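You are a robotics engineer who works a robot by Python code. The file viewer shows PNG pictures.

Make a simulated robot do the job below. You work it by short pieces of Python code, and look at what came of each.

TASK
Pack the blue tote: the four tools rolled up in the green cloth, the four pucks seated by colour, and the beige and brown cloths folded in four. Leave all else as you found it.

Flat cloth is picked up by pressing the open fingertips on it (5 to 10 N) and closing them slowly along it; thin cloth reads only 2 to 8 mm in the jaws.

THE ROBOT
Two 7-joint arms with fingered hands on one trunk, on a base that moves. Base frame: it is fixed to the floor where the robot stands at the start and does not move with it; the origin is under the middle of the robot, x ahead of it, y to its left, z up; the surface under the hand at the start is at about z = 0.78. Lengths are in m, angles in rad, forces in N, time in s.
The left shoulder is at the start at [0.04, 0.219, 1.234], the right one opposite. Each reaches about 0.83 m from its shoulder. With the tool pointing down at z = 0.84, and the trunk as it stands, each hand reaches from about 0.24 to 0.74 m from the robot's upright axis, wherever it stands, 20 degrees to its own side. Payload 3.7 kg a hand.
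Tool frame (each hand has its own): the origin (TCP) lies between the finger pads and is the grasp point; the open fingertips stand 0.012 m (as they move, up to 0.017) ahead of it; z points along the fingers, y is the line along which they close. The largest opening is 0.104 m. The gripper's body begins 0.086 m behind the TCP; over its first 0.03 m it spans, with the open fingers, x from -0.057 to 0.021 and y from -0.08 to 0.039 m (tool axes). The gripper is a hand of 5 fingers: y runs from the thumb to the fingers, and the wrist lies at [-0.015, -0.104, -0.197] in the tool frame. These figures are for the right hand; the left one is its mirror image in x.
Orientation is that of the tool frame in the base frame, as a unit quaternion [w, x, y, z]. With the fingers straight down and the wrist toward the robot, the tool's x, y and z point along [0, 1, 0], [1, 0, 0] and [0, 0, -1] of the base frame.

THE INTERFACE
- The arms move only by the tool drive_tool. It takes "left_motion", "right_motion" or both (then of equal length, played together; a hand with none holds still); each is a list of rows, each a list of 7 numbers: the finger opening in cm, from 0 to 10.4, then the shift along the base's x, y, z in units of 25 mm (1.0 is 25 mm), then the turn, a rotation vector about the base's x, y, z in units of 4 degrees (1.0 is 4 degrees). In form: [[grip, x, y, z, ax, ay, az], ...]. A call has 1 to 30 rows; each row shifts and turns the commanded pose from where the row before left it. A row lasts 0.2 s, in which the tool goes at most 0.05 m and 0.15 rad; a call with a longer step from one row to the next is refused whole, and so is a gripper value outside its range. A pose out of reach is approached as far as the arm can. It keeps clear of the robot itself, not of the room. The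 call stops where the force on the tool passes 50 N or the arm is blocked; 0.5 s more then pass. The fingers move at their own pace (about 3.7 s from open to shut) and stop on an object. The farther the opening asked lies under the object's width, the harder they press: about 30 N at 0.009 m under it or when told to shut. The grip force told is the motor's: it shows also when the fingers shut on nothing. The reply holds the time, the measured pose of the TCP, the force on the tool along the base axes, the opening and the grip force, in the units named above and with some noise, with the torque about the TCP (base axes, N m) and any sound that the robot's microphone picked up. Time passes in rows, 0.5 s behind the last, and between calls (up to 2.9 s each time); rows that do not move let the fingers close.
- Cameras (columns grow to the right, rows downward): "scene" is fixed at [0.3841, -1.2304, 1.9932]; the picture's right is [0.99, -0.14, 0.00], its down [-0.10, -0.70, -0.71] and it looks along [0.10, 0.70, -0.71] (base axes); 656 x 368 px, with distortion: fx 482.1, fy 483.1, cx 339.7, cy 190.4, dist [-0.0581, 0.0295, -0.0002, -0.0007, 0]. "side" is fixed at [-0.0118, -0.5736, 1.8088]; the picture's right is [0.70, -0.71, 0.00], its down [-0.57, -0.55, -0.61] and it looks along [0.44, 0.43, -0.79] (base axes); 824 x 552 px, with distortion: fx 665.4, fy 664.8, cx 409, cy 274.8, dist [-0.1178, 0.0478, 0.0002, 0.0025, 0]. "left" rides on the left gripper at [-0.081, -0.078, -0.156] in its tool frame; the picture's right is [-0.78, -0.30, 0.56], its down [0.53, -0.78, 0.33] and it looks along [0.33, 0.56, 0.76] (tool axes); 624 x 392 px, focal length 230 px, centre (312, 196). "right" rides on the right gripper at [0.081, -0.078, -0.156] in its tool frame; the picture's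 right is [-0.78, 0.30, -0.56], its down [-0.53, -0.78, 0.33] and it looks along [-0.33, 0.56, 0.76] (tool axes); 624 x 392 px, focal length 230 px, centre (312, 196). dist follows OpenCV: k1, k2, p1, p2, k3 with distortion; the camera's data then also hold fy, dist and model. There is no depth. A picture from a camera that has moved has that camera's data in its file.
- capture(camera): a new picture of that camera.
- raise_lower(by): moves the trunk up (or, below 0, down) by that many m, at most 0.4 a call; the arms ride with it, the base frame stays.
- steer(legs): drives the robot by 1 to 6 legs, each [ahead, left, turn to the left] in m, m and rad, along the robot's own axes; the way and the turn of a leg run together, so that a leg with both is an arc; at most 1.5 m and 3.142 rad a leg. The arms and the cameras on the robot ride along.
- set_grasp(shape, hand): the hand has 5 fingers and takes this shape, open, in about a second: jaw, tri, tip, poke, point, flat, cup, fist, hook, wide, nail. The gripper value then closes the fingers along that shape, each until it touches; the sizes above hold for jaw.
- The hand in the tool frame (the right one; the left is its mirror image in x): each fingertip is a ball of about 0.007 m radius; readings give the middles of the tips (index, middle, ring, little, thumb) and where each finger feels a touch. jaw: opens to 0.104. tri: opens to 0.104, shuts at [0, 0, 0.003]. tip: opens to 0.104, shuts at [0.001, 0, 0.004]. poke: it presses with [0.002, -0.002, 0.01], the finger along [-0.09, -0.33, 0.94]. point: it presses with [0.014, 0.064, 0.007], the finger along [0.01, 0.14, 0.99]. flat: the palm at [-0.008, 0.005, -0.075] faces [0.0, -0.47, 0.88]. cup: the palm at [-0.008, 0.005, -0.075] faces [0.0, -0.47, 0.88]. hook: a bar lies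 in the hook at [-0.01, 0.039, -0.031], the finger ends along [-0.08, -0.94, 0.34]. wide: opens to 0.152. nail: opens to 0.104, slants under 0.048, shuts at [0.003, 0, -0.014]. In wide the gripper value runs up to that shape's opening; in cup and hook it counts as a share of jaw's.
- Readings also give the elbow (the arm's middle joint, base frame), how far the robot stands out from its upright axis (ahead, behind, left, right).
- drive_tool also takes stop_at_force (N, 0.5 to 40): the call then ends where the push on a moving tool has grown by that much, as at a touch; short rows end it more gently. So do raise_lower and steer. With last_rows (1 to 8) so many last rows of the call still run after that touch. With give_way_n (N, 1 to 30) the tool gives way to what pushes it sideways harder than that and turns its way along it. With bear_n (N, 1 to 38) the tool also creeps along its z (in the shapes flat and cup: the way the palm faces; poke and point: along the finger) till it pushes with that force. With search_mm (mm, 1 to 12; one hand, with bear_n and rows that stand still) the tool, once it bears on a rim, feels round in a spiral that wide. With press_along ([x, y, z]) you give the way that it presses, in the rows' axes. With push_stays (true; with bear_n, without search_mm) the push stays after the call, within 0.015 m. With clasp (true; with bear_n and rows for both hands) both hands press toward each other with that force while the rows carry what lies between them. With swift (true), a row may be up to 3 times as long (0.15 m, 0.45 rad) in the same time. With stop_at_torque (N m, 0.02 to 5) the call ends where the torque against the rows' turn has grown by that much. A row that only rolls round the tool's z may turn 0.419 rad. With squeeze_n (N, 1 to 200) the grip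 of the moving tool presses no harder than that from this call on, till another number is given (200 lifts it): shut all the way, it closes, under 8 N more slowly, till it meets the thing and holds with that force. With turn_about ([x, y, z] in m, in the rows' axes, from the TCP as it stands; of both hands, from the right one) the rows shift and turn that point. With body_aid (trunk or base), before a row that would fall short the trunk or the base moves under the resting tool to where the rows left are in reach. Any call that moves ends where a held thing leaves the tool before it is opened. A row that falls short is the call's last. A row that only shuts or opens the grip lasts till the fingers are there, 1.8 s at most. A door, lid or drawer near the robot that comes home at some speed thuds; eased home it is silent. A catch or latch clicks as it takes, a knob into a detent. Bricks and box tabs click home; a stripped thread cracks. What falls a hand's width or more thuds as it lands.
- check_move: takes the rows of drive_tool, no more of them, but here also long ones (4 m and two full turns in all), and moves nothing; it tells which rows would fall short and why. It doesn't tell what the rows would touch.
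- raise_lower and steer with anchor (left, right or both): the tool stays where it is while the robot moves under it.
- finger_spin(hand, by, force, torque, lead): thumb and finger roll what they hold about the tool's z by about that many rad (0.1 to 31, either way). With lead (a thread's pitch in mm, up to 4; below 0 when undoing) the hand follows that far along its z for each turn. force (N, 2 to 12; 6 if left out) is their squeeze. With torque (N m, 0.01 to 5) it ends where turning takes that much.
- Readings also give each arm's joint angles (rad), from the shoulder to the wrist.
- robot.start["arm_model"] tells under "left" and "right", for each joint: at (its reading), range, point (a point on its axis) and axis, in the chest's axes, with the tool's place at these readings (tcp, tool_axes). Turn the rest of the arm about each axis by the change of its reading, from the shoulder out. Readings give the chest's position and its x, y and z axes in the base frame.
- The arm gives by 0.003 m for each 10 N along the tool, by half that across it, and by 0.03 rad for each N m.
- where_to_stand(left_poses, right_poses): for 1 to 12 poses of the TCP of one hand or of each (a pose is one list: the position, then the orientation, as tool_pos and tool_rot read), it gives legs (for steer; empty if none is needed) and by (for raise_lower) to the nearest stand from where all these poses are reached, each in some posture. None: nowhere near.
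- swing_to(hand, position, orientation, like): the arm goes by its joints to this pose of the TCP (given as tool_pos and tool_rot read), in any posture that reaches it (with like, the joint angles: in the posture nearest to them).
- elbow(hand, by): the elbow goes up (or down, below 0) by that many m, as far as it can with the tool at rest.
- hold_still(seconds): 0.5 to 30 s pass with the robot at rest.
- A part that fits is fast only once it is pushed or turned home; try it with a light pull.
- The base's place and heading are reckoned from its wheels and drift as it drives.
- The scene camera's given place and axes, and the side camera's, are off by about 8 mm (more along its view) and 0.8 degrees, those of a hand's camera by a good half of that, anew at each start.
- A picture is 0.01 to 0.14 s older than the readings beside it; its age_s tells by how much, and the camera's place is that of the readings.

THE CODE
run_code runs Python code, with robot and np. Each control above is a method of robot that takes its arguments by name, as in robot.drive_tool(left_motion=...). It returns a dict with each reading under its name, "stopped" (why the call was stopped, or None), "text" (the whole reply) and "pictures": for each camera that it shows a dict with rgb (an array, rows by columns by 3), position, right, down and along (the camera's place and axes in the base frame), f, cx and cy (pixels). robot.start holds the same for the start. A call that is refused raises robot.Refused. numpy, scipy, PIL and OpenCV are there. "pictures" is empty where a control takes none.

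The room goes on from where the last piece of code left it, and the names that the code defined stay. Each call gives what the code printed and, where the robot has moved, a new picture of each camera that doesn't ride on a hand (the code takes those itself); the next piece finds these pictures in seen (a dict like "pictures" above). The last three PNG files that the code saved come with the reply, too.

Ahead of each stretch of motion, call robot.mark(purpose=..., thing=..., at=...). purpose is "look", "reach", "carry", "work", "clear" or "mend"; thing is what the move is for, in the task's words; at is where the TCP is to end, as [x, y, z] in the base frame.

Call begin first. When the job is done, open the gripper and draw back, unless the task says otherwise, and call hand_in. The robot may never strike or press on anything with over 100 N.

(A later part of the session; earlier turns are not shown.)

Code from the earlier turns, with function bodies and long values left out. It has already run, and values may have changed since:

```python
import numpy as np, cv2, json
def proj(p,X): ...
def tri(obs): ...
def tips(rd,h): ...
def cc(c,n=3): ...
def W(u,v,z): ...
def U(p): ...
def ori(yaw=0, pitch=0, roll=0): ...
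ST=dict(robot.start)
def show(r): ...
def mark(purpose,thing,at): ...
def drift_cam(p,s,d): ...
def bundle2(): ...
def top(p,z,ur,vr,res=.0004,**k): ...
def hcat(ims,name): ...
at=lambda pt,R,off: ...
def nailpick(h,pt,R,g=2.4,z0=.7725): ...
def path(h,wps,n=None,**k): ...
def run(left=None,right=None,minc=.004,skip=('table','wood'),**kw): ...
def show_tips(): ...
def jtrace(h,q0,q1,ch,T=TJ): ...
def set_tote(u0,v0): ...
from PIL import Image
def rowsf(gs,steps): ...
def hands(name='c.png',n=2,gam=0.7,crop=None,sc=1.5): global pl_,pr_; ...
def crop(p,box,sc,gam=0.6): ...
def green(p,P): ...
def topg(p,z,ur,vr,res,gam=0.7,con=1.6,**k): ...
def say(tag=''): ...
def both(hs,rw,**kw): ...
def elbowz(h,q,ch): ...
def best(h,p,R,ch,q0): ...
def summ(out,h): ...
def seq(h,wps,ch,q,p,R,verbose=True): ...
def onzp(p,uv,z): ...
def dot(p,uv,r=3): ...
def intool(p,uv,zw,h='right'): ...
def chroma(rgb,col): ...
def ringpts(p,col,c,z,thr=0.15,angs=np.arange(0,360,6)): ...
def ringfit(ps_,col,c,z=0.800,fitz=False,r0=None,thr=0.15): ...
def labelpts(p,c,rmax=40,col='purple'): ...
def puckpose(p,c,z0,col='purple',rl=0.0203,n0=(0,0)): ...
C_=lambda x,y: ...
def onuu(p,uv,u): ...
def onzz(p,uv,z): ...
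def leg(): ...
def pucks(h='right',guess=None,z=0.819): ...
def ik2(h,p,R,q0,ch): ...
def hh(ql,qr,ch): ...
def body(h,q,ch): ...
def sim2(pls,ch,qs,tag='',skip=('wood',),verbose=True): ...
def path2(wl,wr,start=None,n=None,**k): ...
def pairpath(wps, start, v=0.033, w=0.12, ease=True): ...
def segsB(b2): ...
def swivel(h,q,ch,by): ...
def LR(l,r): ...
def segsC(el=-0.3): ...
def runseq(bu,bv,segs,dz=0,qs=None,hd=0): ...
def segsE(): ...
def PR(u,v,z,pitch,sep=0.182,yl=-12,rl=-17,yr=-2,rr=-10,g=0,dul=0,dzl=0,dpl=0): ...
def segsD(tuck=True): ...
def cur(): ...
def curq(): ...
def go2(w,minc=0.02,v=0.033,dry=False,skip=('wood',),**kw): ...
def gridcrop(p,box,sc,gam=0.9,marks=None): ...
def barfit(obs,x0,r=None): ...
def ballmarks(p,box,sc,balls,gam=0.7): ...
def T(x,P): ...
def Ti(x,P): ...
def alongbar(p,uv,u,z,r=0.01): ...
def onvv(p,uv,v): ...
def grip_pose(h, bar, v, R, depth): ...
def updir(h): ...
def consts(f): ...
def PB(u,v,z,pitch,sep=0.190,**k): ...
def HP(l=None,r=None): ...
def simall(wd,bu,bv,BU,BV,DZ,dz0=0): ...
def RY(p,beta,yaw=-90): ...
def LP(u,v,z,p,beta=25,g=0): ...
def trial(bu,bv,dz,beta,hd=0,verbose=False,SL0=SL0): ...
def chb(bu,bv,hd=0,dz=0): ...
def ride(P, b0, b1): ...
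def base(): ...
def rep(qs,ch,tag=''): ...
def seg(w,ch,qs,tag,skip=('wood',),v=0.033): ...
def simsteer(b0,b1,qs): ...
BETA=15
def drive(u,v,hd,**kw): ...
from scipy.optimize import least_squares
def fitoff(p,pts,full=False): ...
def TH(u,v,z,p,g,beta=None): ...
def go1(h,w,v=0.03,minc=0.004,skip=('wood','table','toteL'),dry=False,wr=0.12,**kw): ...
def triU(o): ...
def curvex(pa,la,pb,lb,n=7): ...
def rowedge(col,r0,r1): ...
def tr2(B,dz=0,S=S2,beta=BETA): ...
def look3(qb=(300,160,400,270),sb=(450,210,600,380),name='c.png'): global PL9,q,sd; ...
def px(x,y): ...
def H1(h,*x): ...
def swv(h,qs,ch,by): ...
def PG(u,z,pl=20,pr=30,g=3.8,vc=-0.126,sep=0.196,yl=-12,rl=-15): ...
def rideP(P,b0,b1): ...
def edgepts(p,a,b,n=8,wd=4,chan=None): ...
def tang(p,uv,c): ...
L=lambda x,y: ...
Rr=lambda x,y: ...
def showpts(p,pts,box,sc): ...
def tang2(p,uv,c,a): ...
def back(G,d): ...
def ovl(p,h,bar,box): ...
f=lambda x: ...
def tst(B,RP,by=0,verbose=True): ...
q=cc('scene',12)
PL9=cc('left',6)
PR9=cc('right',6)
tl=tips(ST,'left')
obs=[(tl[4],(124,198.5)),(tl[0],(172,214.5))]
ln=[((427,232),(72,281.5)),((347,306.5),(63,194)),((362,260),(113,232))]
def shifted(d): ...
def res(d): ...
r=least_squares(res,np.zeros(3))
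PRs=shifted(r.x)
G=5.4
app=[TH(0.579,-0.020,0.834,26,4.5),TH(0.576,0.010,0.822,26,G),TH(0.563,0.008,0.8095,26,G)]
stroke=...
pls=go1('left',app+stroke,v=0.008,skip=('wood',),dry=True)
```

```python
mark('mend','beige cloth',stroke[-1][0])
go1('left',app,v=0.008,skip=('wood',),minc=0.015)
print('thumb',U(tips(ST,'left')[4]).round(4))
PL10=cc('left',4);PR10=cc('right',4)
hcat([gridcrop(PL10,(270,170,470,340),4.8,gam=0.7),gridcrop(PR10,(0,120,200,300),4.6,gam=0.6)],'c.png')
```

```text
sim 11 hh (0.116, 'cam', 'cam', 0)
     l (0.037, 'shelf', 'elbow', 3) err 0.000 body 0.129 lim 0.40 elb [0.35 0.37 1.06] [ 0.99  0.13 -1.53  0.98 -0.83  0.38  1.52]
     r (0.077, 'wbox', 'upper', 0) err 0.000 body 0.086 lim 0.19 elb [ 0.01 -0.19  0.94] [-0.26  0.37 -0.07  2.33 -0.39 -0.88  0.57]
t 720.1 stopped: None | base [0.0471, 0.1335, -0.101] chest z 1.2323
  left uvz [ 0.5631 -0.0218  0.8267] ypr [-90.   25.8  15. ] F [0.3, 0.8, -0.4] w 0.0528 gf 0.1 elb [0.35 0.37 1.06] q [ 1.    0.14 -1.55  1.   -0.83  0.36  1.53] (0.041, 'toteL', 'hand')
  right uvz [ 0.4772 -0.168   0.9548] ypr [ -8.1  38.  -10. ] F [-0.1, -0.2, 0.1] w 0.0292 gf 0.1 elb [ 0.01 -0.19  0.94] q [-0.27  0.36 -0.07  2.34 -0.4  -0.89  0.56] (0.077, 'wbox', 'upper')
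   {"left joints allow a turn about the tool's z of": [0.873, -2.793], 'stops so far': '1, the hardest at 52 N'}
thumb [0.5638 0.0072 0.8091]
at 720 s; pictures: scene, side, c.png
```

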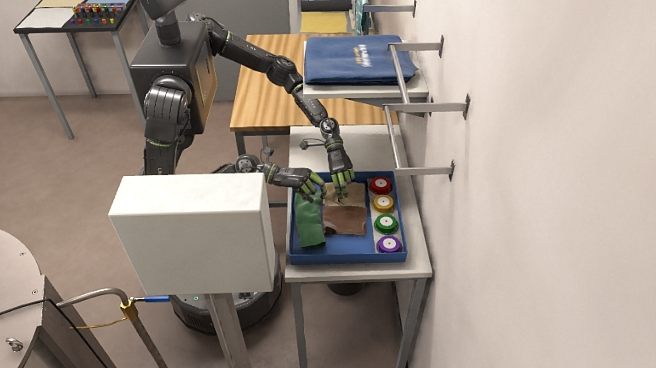

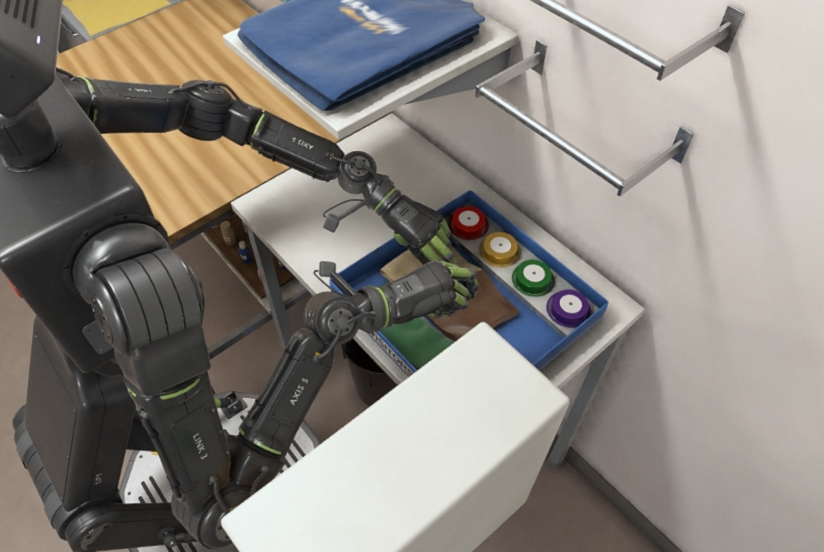

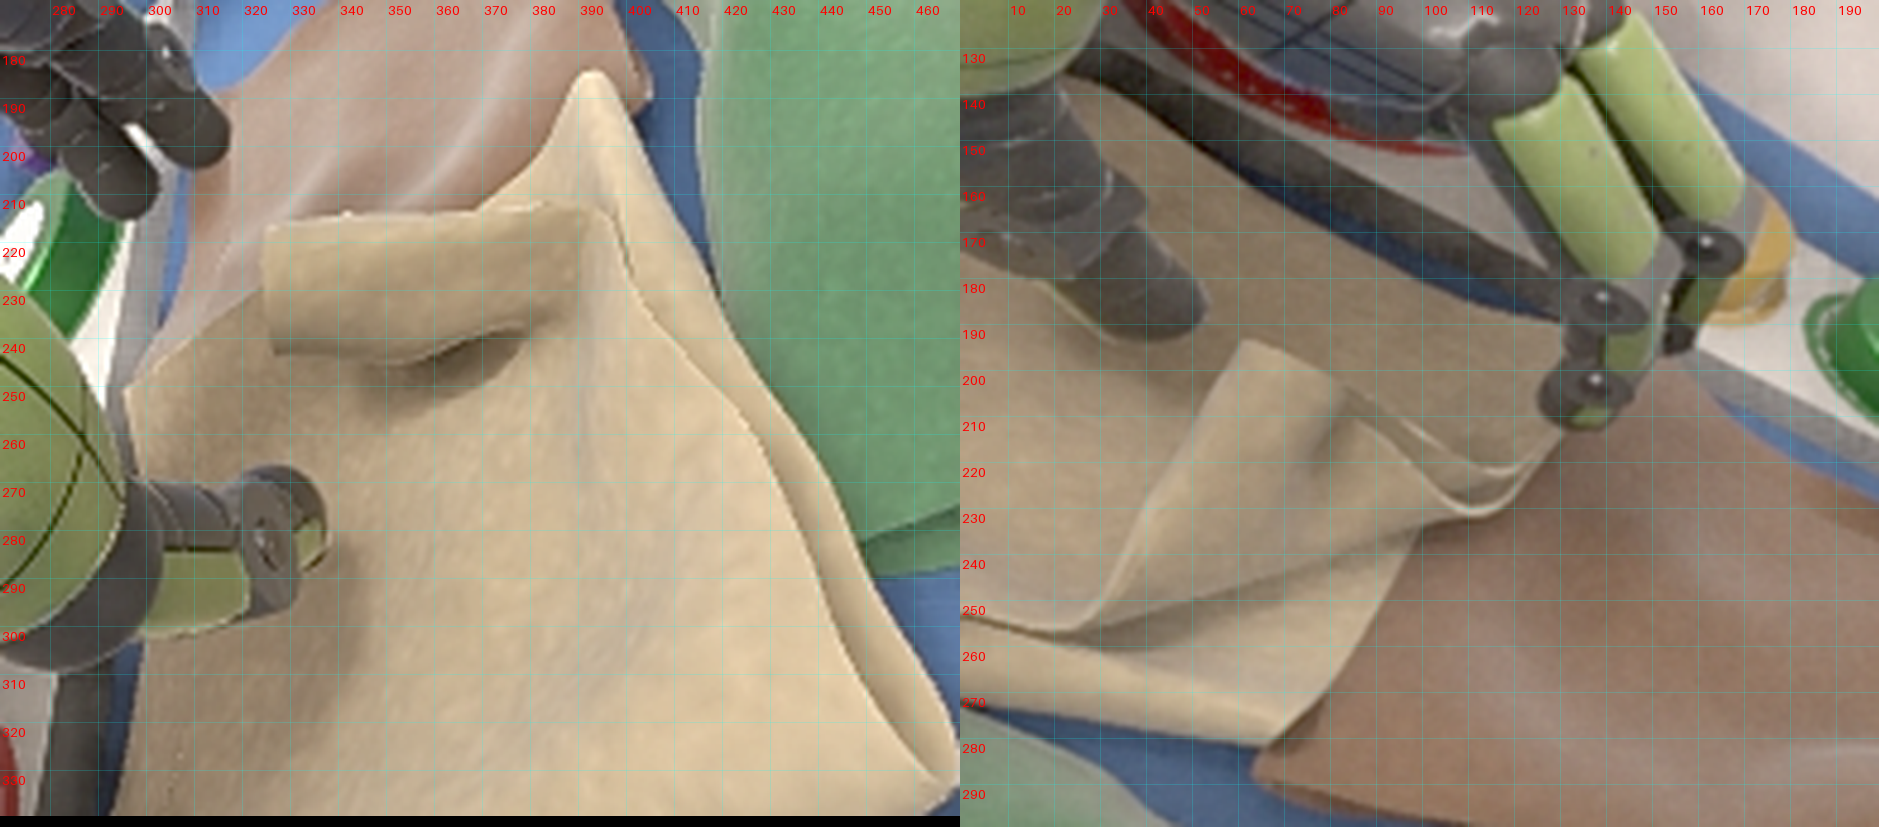

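```python
for n,a,b in [('A',(347,306.5),(326.5,243)),('B',(347,272),(324.5,217)),('belly',(380,306.8),(350,245)),('C',(434,275),(394,213.5)),('lowc',(427,232),(393,184.5))]:
    print(n,triU([(PL9,a),(PL10,b)]))
print('A with R',triU([(PL10,(326.5,243)),(PRs,(63,194))]))
print(np.ravel(proj(PRs,tips(ST,'left')[4])))
```

```text
A (array([ 0.5539, -0.0118,  0.8202]), [0.0008, 0.0008])
B (array([ 0.5445, -0.0276,  0.8287]), [0.0002, 0.0002])
belly (array([ 0.5433, -0.0128,  0.8038]), [0.0007, 0.0007])
C (array([ 0.5049, -0.0201,  0.7977]), [0.0004, 0.0004])
lowc (array([ 0.4987, -0.0501,  0.7961]), [0.0005, 0.0005])
A with R (array([ 0.5522, -0.0105,  0.8212]), [0.0005, 0.0005])
[ 37.4932 185.8202]
at 720 s; pictures: none, as the robot has not moved
```

```python
stroke=[TH(0.555,-0.002,0.807,26,G),TH(0.549,-0.010,0.811,26,G),TH(0.543,-0.019,0.819,26,G),TH(0.534,-0.032,0.824,26,G),TH(0.523,-0.047,0.823,26,G),TH(0.515,-0.057,0.818,26,G)]
go1('left',stroke,v=0.006,skip=('wood',),minc=0.015)
print('thumb',U(tips(ST,'left')[4]).round(4))
PL10=cc('left',4);PR10=cc('right',4);q=cc('scene',8)
hcat([gridcrop(PL10,(230,170,470,392),3.8,gam=0.7),gridcrop(PR10,(0,100,240,330),3.8,gam=0.6)],'c.png')
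```

```text
sim 19 hh (0.082, 'cam', 'cam', 17)
     l (0.036, 'shelf', 'elbow', 13) err 0.000 body 0.135 lim 0.42 elb [0.36 0.34 1.08] [ 1.08  0.02 -1.75  1.08 -0.85  0.14  1.73]
     r (0.076, 'wbox', 'upper', 0) err 0.000 body 0.086 lim 0.19 elb [ 0.01 -0.19  0.94] [-0.26  0.37 -0.07  2.33 -0.39 -0.89  0.57]
t 724.2 stopped: None | base [0.0471, 0.1335, -0.101] chest z 1.2323
  left uvz [ 0.5143 -0.0869  0.8356] ypr [-90.   26.5  14.9] F [-0.1, 0.4, -0.7] w 0.0528 gf 0.1 elb [0.36 0.34 1.08] q [ 1.08  0.04 -1.75  1.1  -0.83  0.13  1.71] (0.04, 'shelf', 'elbow')
  right uvz [ 0.4772 -0.168   0.9548] ypr [ -8.1  38.  -10. ] F [0.2, -0.1, -0.1] w 0.0292 gf 0.1 elb [ 0.01 -0.19  0.94] q [-0.27  0.36 -0.07  2.34 -0.4  -0.89  0.56] (0.078, 'wbox', 'upper')
   {"left joints allow a turn about the tool's z of": [1.047, -2.094], 'stops so far': '1, the hardest at 52 N'}
thumb [ 0.5144 -0.057   0.8173]
at 724 s; pictures: scene, side, c.png
```

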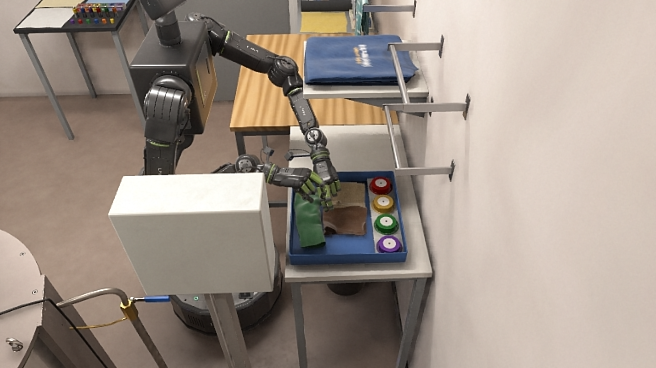

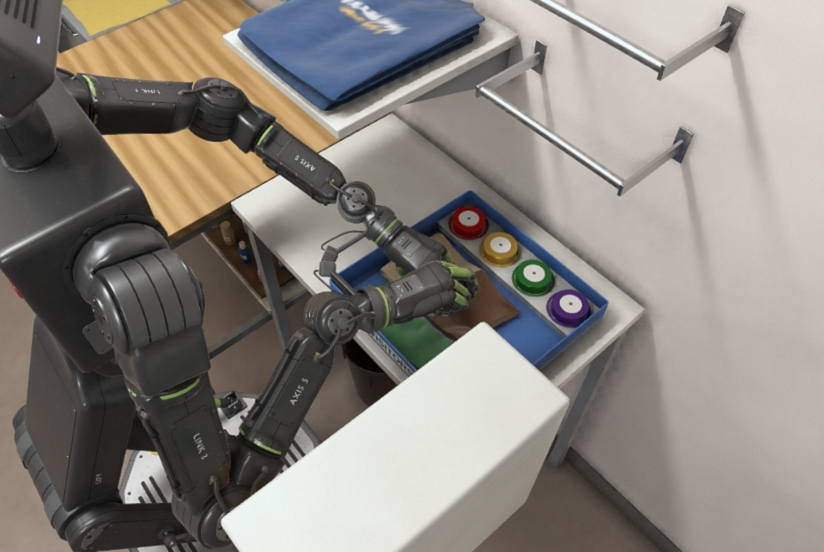

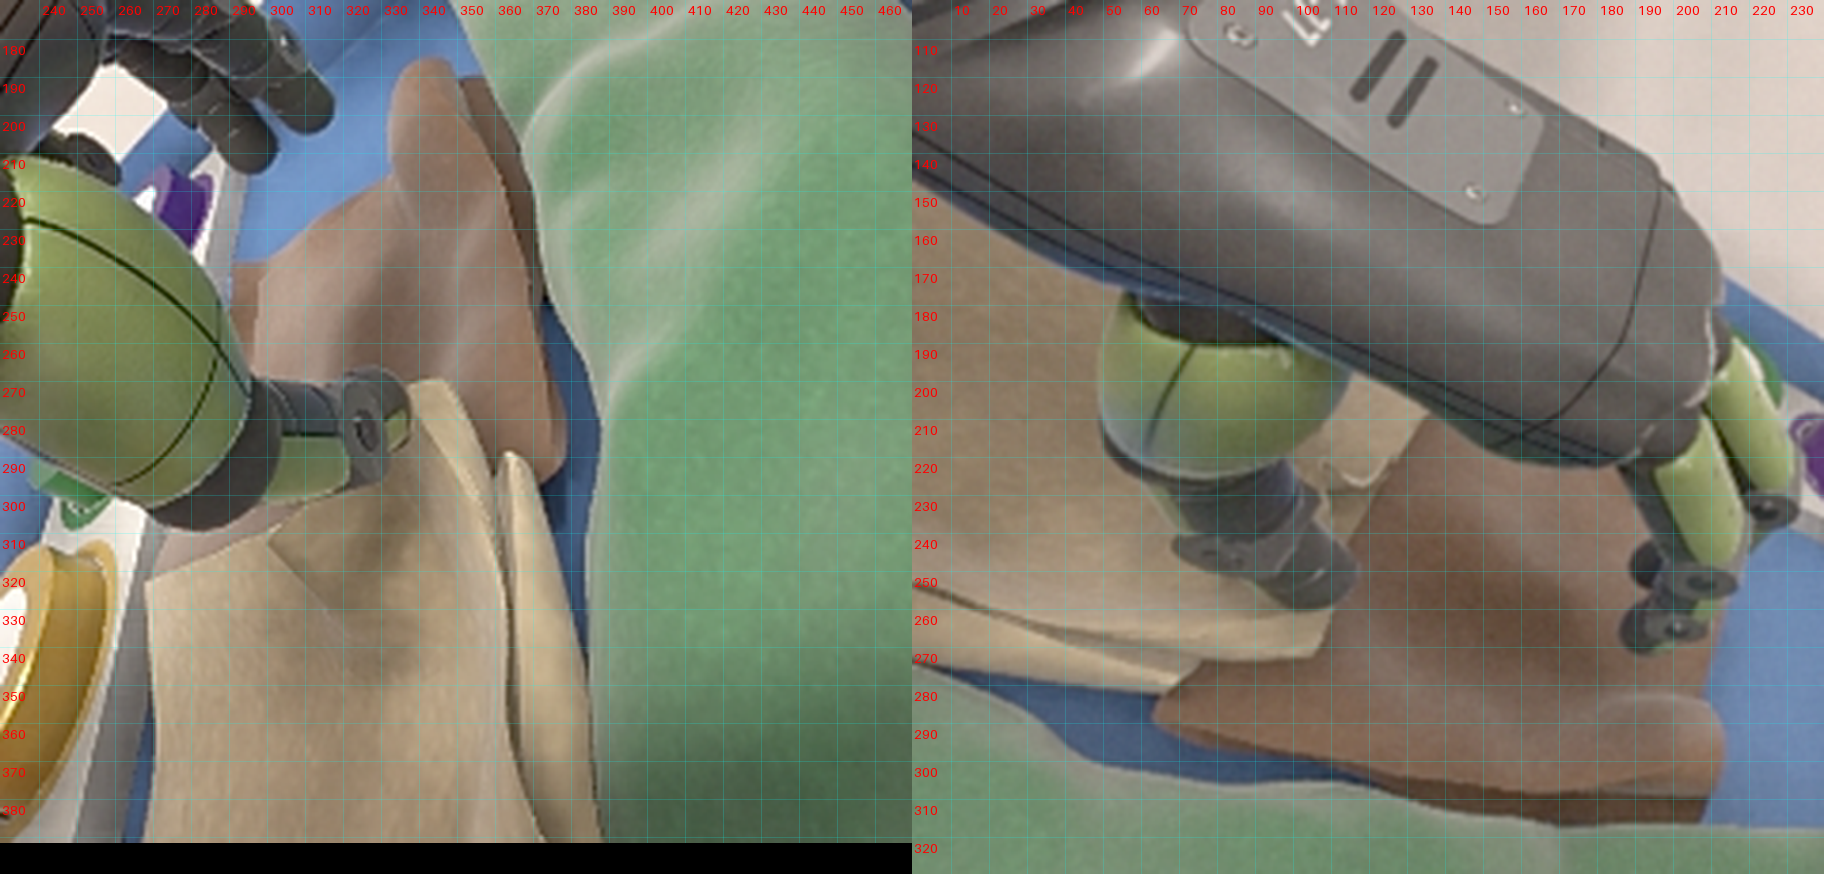

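```python
w=[LP(0.514,-0.083,0.858,30,BETA,G),LP(0.515,-0.03,0.895,38,12,G),(W(0.505,0.07,0.925),ori(-78,42,6),G)]
mark('clear','beige cloth',w[-1][0])
go1('left',w,v=0.02,skip=('wood',),minc=0.015)
PL10=cc('left',5);PR10=cc('right',5);q=cc('scene',14);sd=cc('side',8)
hcat([crop(PL10,(280,170,624,392),2.8,gam=0.7),crop(PR10,(0,90,260,340),3.6,gam=0.6)],'c.png')
hcat([gridcrop(q,(288,165,412,268),9,gam=0.7),top(q,0.795,(0.46,0.68),(-0.20,0.10),0.00036)],'d.png')
```

```text
sim 13 hh (0.078, 'cam', 'cam', 1)
     l (0.042, 'shelf', 'elbow', 0) err 0.000 body 0.135 lim 0.44 elb [0.3  0.52 1.06] [ 0.86  0.61 -1.36  1.65 -0.73  0.22  1.6 ]
     r (0.076, 'wbox', 'upper', 0) err 0.000 body 0.086 lim 0.19 elb [ 0.01 -0.19  0.94] [-0.26  0.37 -0.07  2.33 -0.39 -0.89  0.56]
t 727.4 stopped: None | base [0.0471, 0.1335, -0.101] chest z 1.2325
  left uvz [0.5046 0.0704 0.9249] ypr [-78.6  41.8   6.3] F [0.1, -0.3, -0.4] w 0.0528 gf 0.0 elb [0.3  0.52 1.06] q [ 0.86  0.61 -1.35  1.66 -0.78  0.23  1.64] (0.077, 'shelf', 'wrist')
  right uvz [ 0.4773 -0.1674  0.955 ] ypr [ -8.1  38.1 -10.1] F [-0.1, -0.3, 0.0] w 0.0292 gf 0.1 elb [ 0.01 -0.19  0.94] q [-0.27  0.36 -0.07  2.34 -0.4  -0.89  0.56] (0.078, 'wbox', 'upper')
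   {"left joints allow a turn about the tool's z of": [4.538, -3.316], 'stops so far': '1, the hardest at 52 N'}
at 727 s; pictures: scene, side, c.png, d.png
```

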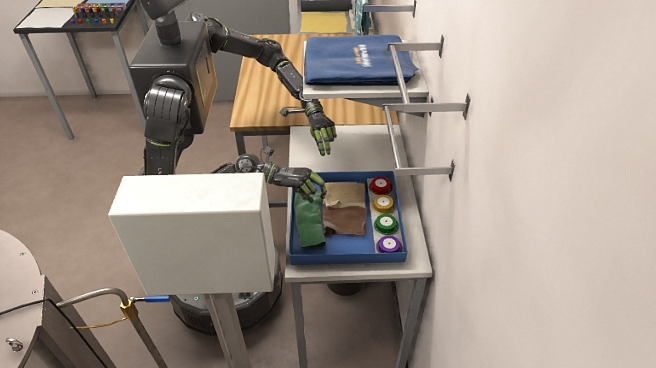

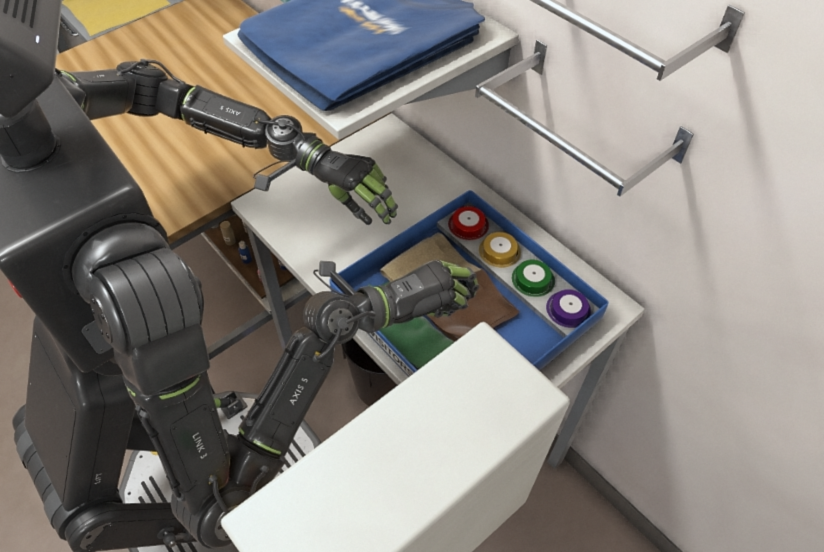

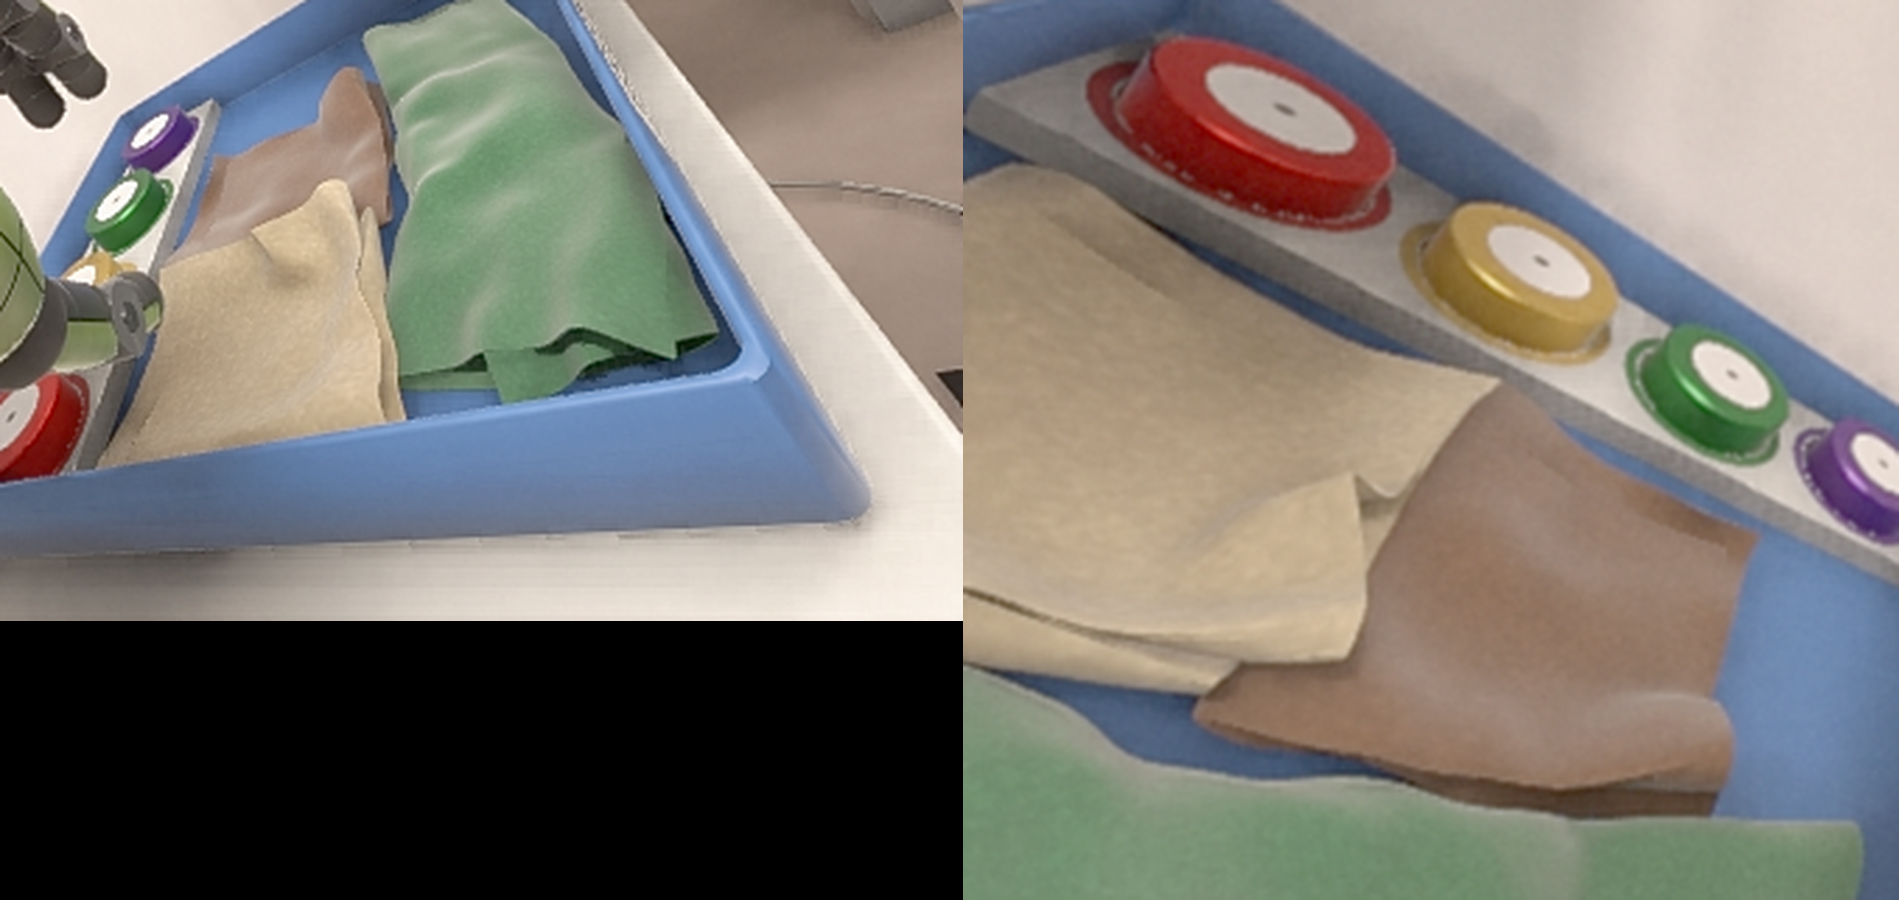

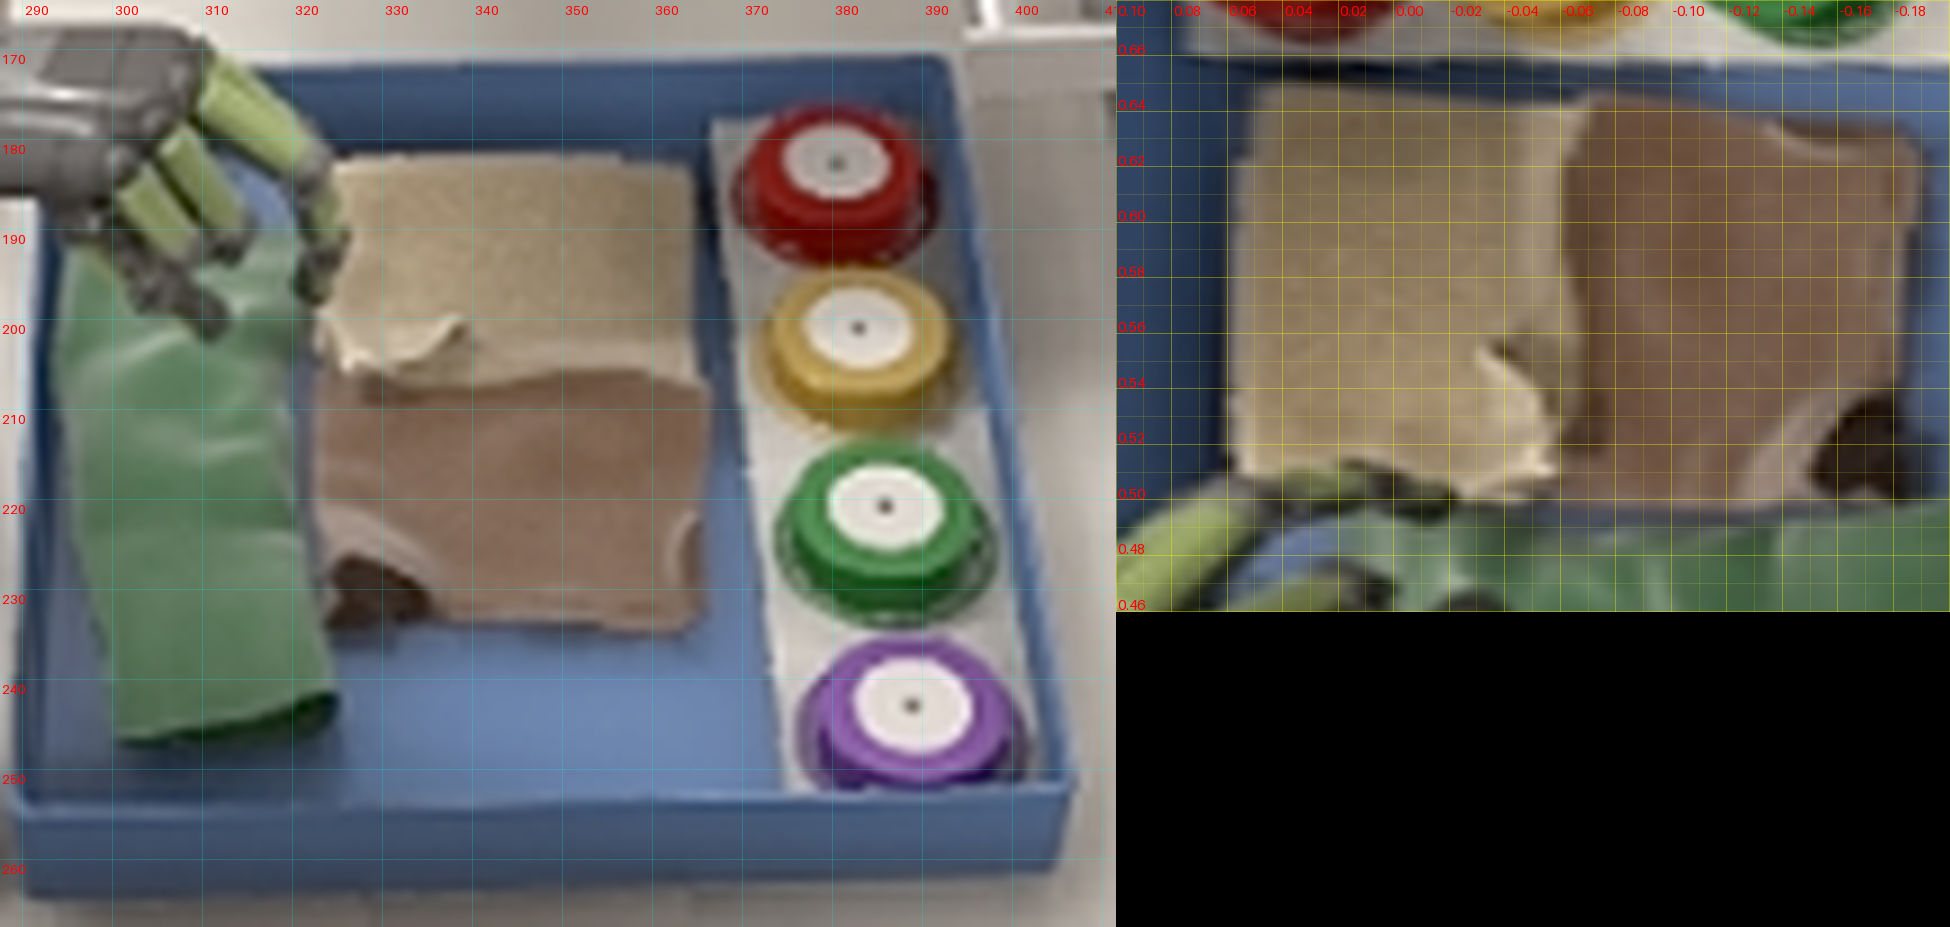

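```python
w=[{'left':(W(0.48,0.19,0.95),ori(-40,40,-2),8.0),'right':(W(0.478,-0.155,0.965),ori(-8,40,-10),8.0)}]
mark('clear','blue tote',w[0]['left'][0])
go2(w,v=0.016,minc=0.02)
Bend=(-0.17,0.16,-2)
simsteer(base(),Bend,curq())
hands('c.png',4)
```

```text
sim 10 hh (0.152, 'knuckle', 'cam', 0)
     l (0.073, 'shelf', 'wrist', 2) err 0.000 body 0.105 lim 0.34 elb [0.24 0.61 1.12] [ 0.93  0.99 -1.61  2.17 -0.6  -0.55  1.71]
     r (0.078, 'wbox', 'upper', 0) err 0.000 body 0.074 lim 0.17 elb [ 0.02 -0.18  0.94] [-0.26  0.33 -0.09  2.34 -0.45 -0.88  0.56]
 check: ['every row is in reach']
t 730.3 stopped: None | base [0.0471, 0.1335, -0.101] chest z 1.2322
  left uvz [0.4806 0.1892 0.95  ] ypr [-39.9  39.9  -1.8] F [-0.6, -0.6, -0.8] w 0.0776 gf 0.1 elb [0.24 0.6  1.12] q [ 0.92  0.99 -1.6   2.18 -0.59 -0.56  1.69] (0.09, 'shelf', 'hand')
  right uvz [ 0.4779 -0.1552  0.9643] ypr [-8.3 39.8 -9.9] F [0.1, -0.2, -0.1] w 0.0806 gf 0.1 elb [ 0.01 -0.18  0.94] q [-0.26  0.33 -0.09  2.35 -0.45 -0.89  0.56] (0.091, 'wbox', 'upper')
   {"left joints allow a turn about the tool's z of": [5.061, -1.92], "right joints allow a turn about the tool's z of": [0.524, -5.236], 'stops so far': '1, the hardest at 52 N'}
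  steer {'left': (0.089, 'shelf', 'hand'), 'right': (0.09, 'wbox', 'upper')}
   at l [0.265 0.242 0.953] elb [0.   0.64 1.12] [ 0.92  0.99 -1.6   2.18 -0.59 -0.56  1.69] (0.196, 'shelf', 'knuckle')
   at r [ 0.284 -0.102  0.969] elb [-0.17 -0.16  0.94] [-0.26  0.33 -0.09  2.35 -0.45 -0.89  0.56] (0.162, 'switch', 'knuckle')
at 730 s; pictures: scene, side, c.png
```

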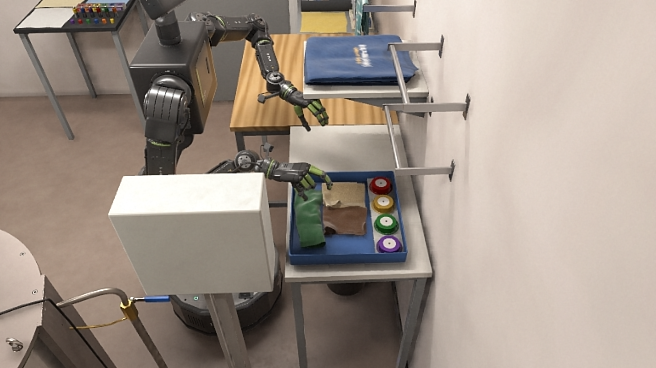

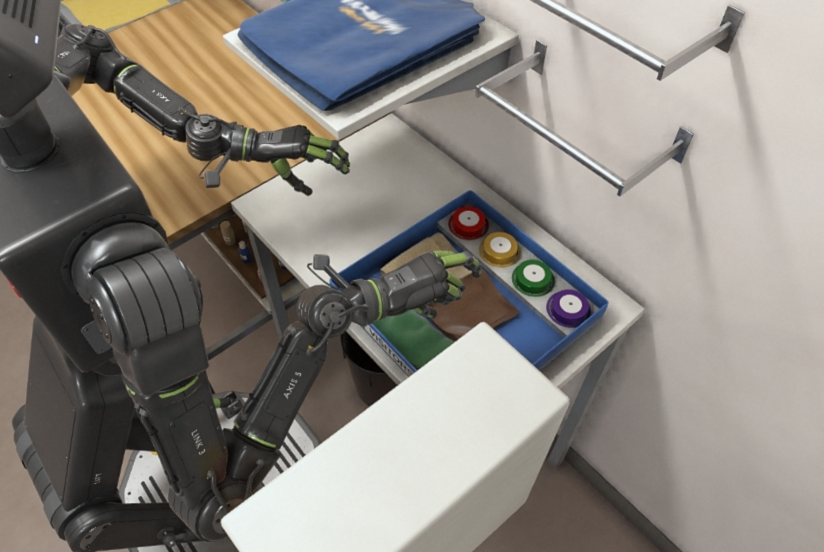

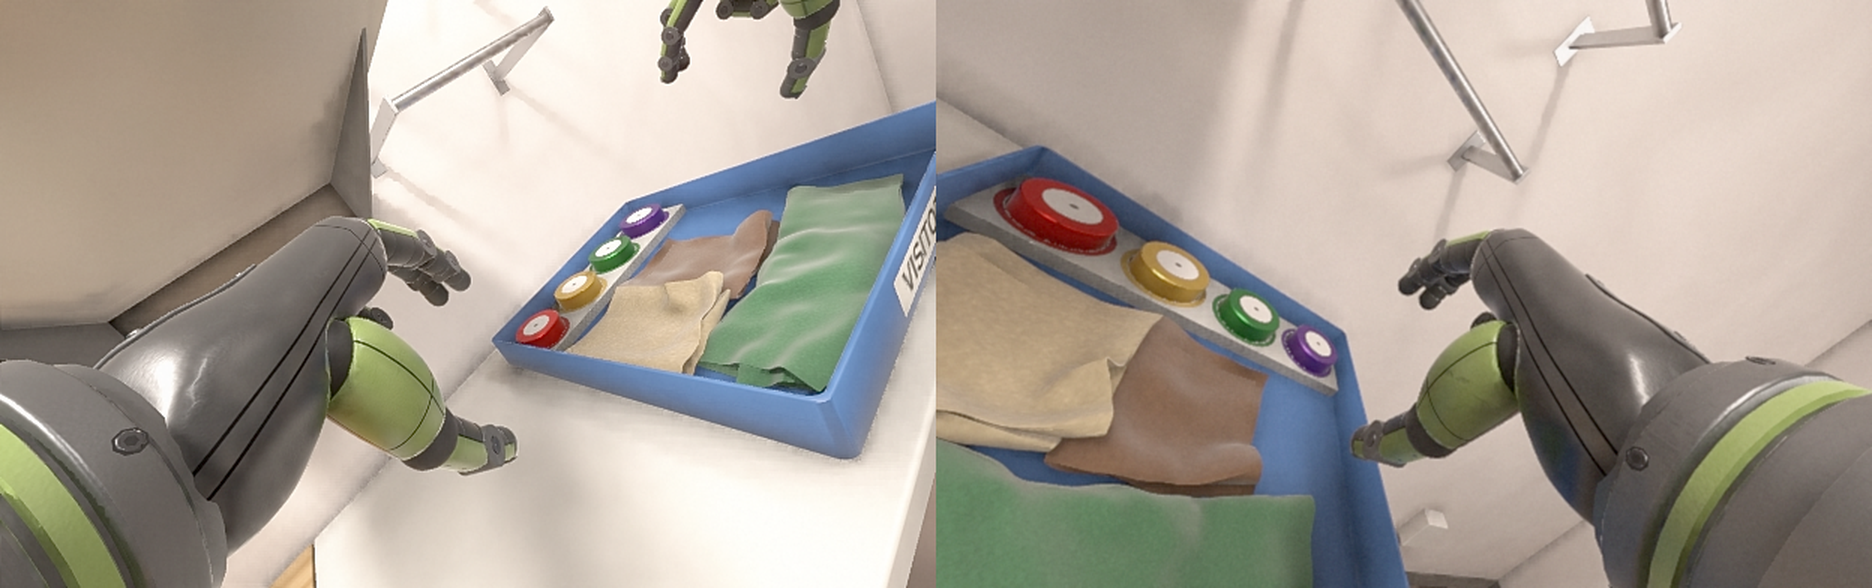

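```python
mark('clear','blue tote',W(0.284,-0.10,0.965))
drive(*Bend)
q=cc('scene',12); sd=cc('side',10); hands('c.png',4)
s0=robot.start['pictures']
def up(a,s): a=np.asarray(a).astype(np.uint8); return Image.fromarray(a).resize((int(a.shape[1]*s),int(a.shape[0]*s)),Image.LANCZOS)
A=up(s0['scene']['rgb'],1.5);B=up(q['rgb'],1.5);C=up(s0['side']['rgb'],1.194);D=up(sd['rgb'],1.194)
o=Image.new('RGB',(A.width*2,A.height+C.height)); o.paste(A,(0,0)); o.paste(B,(A.width,0)); o.paste(C,(0,A.height)); o.paste(D,(A.width,A.height)); o.save('d.png')
hcat([crop(q,(280,160,420,275),7,gam=0.75),crop(sd,(320,180,620,385),3.2,gam=0.7)],'e.png')
```

```text
leg [-0.207  0.025  0.066]
t 732.6 stopped: None | base [-0.1543, 0.171, -0.04] chest z 1.2321
  left uvz [0.2674 0.2394 0.9494] ypr [-36.4  39.8  -1.9] F [-0.7, -0.7, -0.8] w 0.0776 gf 0.0 elb [0.01 0.64 1.12] q [ 0.92  0.99 -1.6   2.18 -0.59 -0.56  1.69] (0.196, 'shelf', 'knuckle')
  right uvz [ 0.286  -0.1051  0.9647] ypr [-4.7 39.9 -9.9] F [-0.1, 0.0, -0.5] w 0.0806 gf 0.1 elb [-0.17 -0.16  0.94] q [-0.26  0.33 -0.09  2.35 -0.45 -0.89  0.56] (0.16, 'switch', 'knuckle')
   {'stops so far': '1, the hardest at 52 N'}
at 733 s; pictures: scene, side, c.png, d.png, e.png
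```

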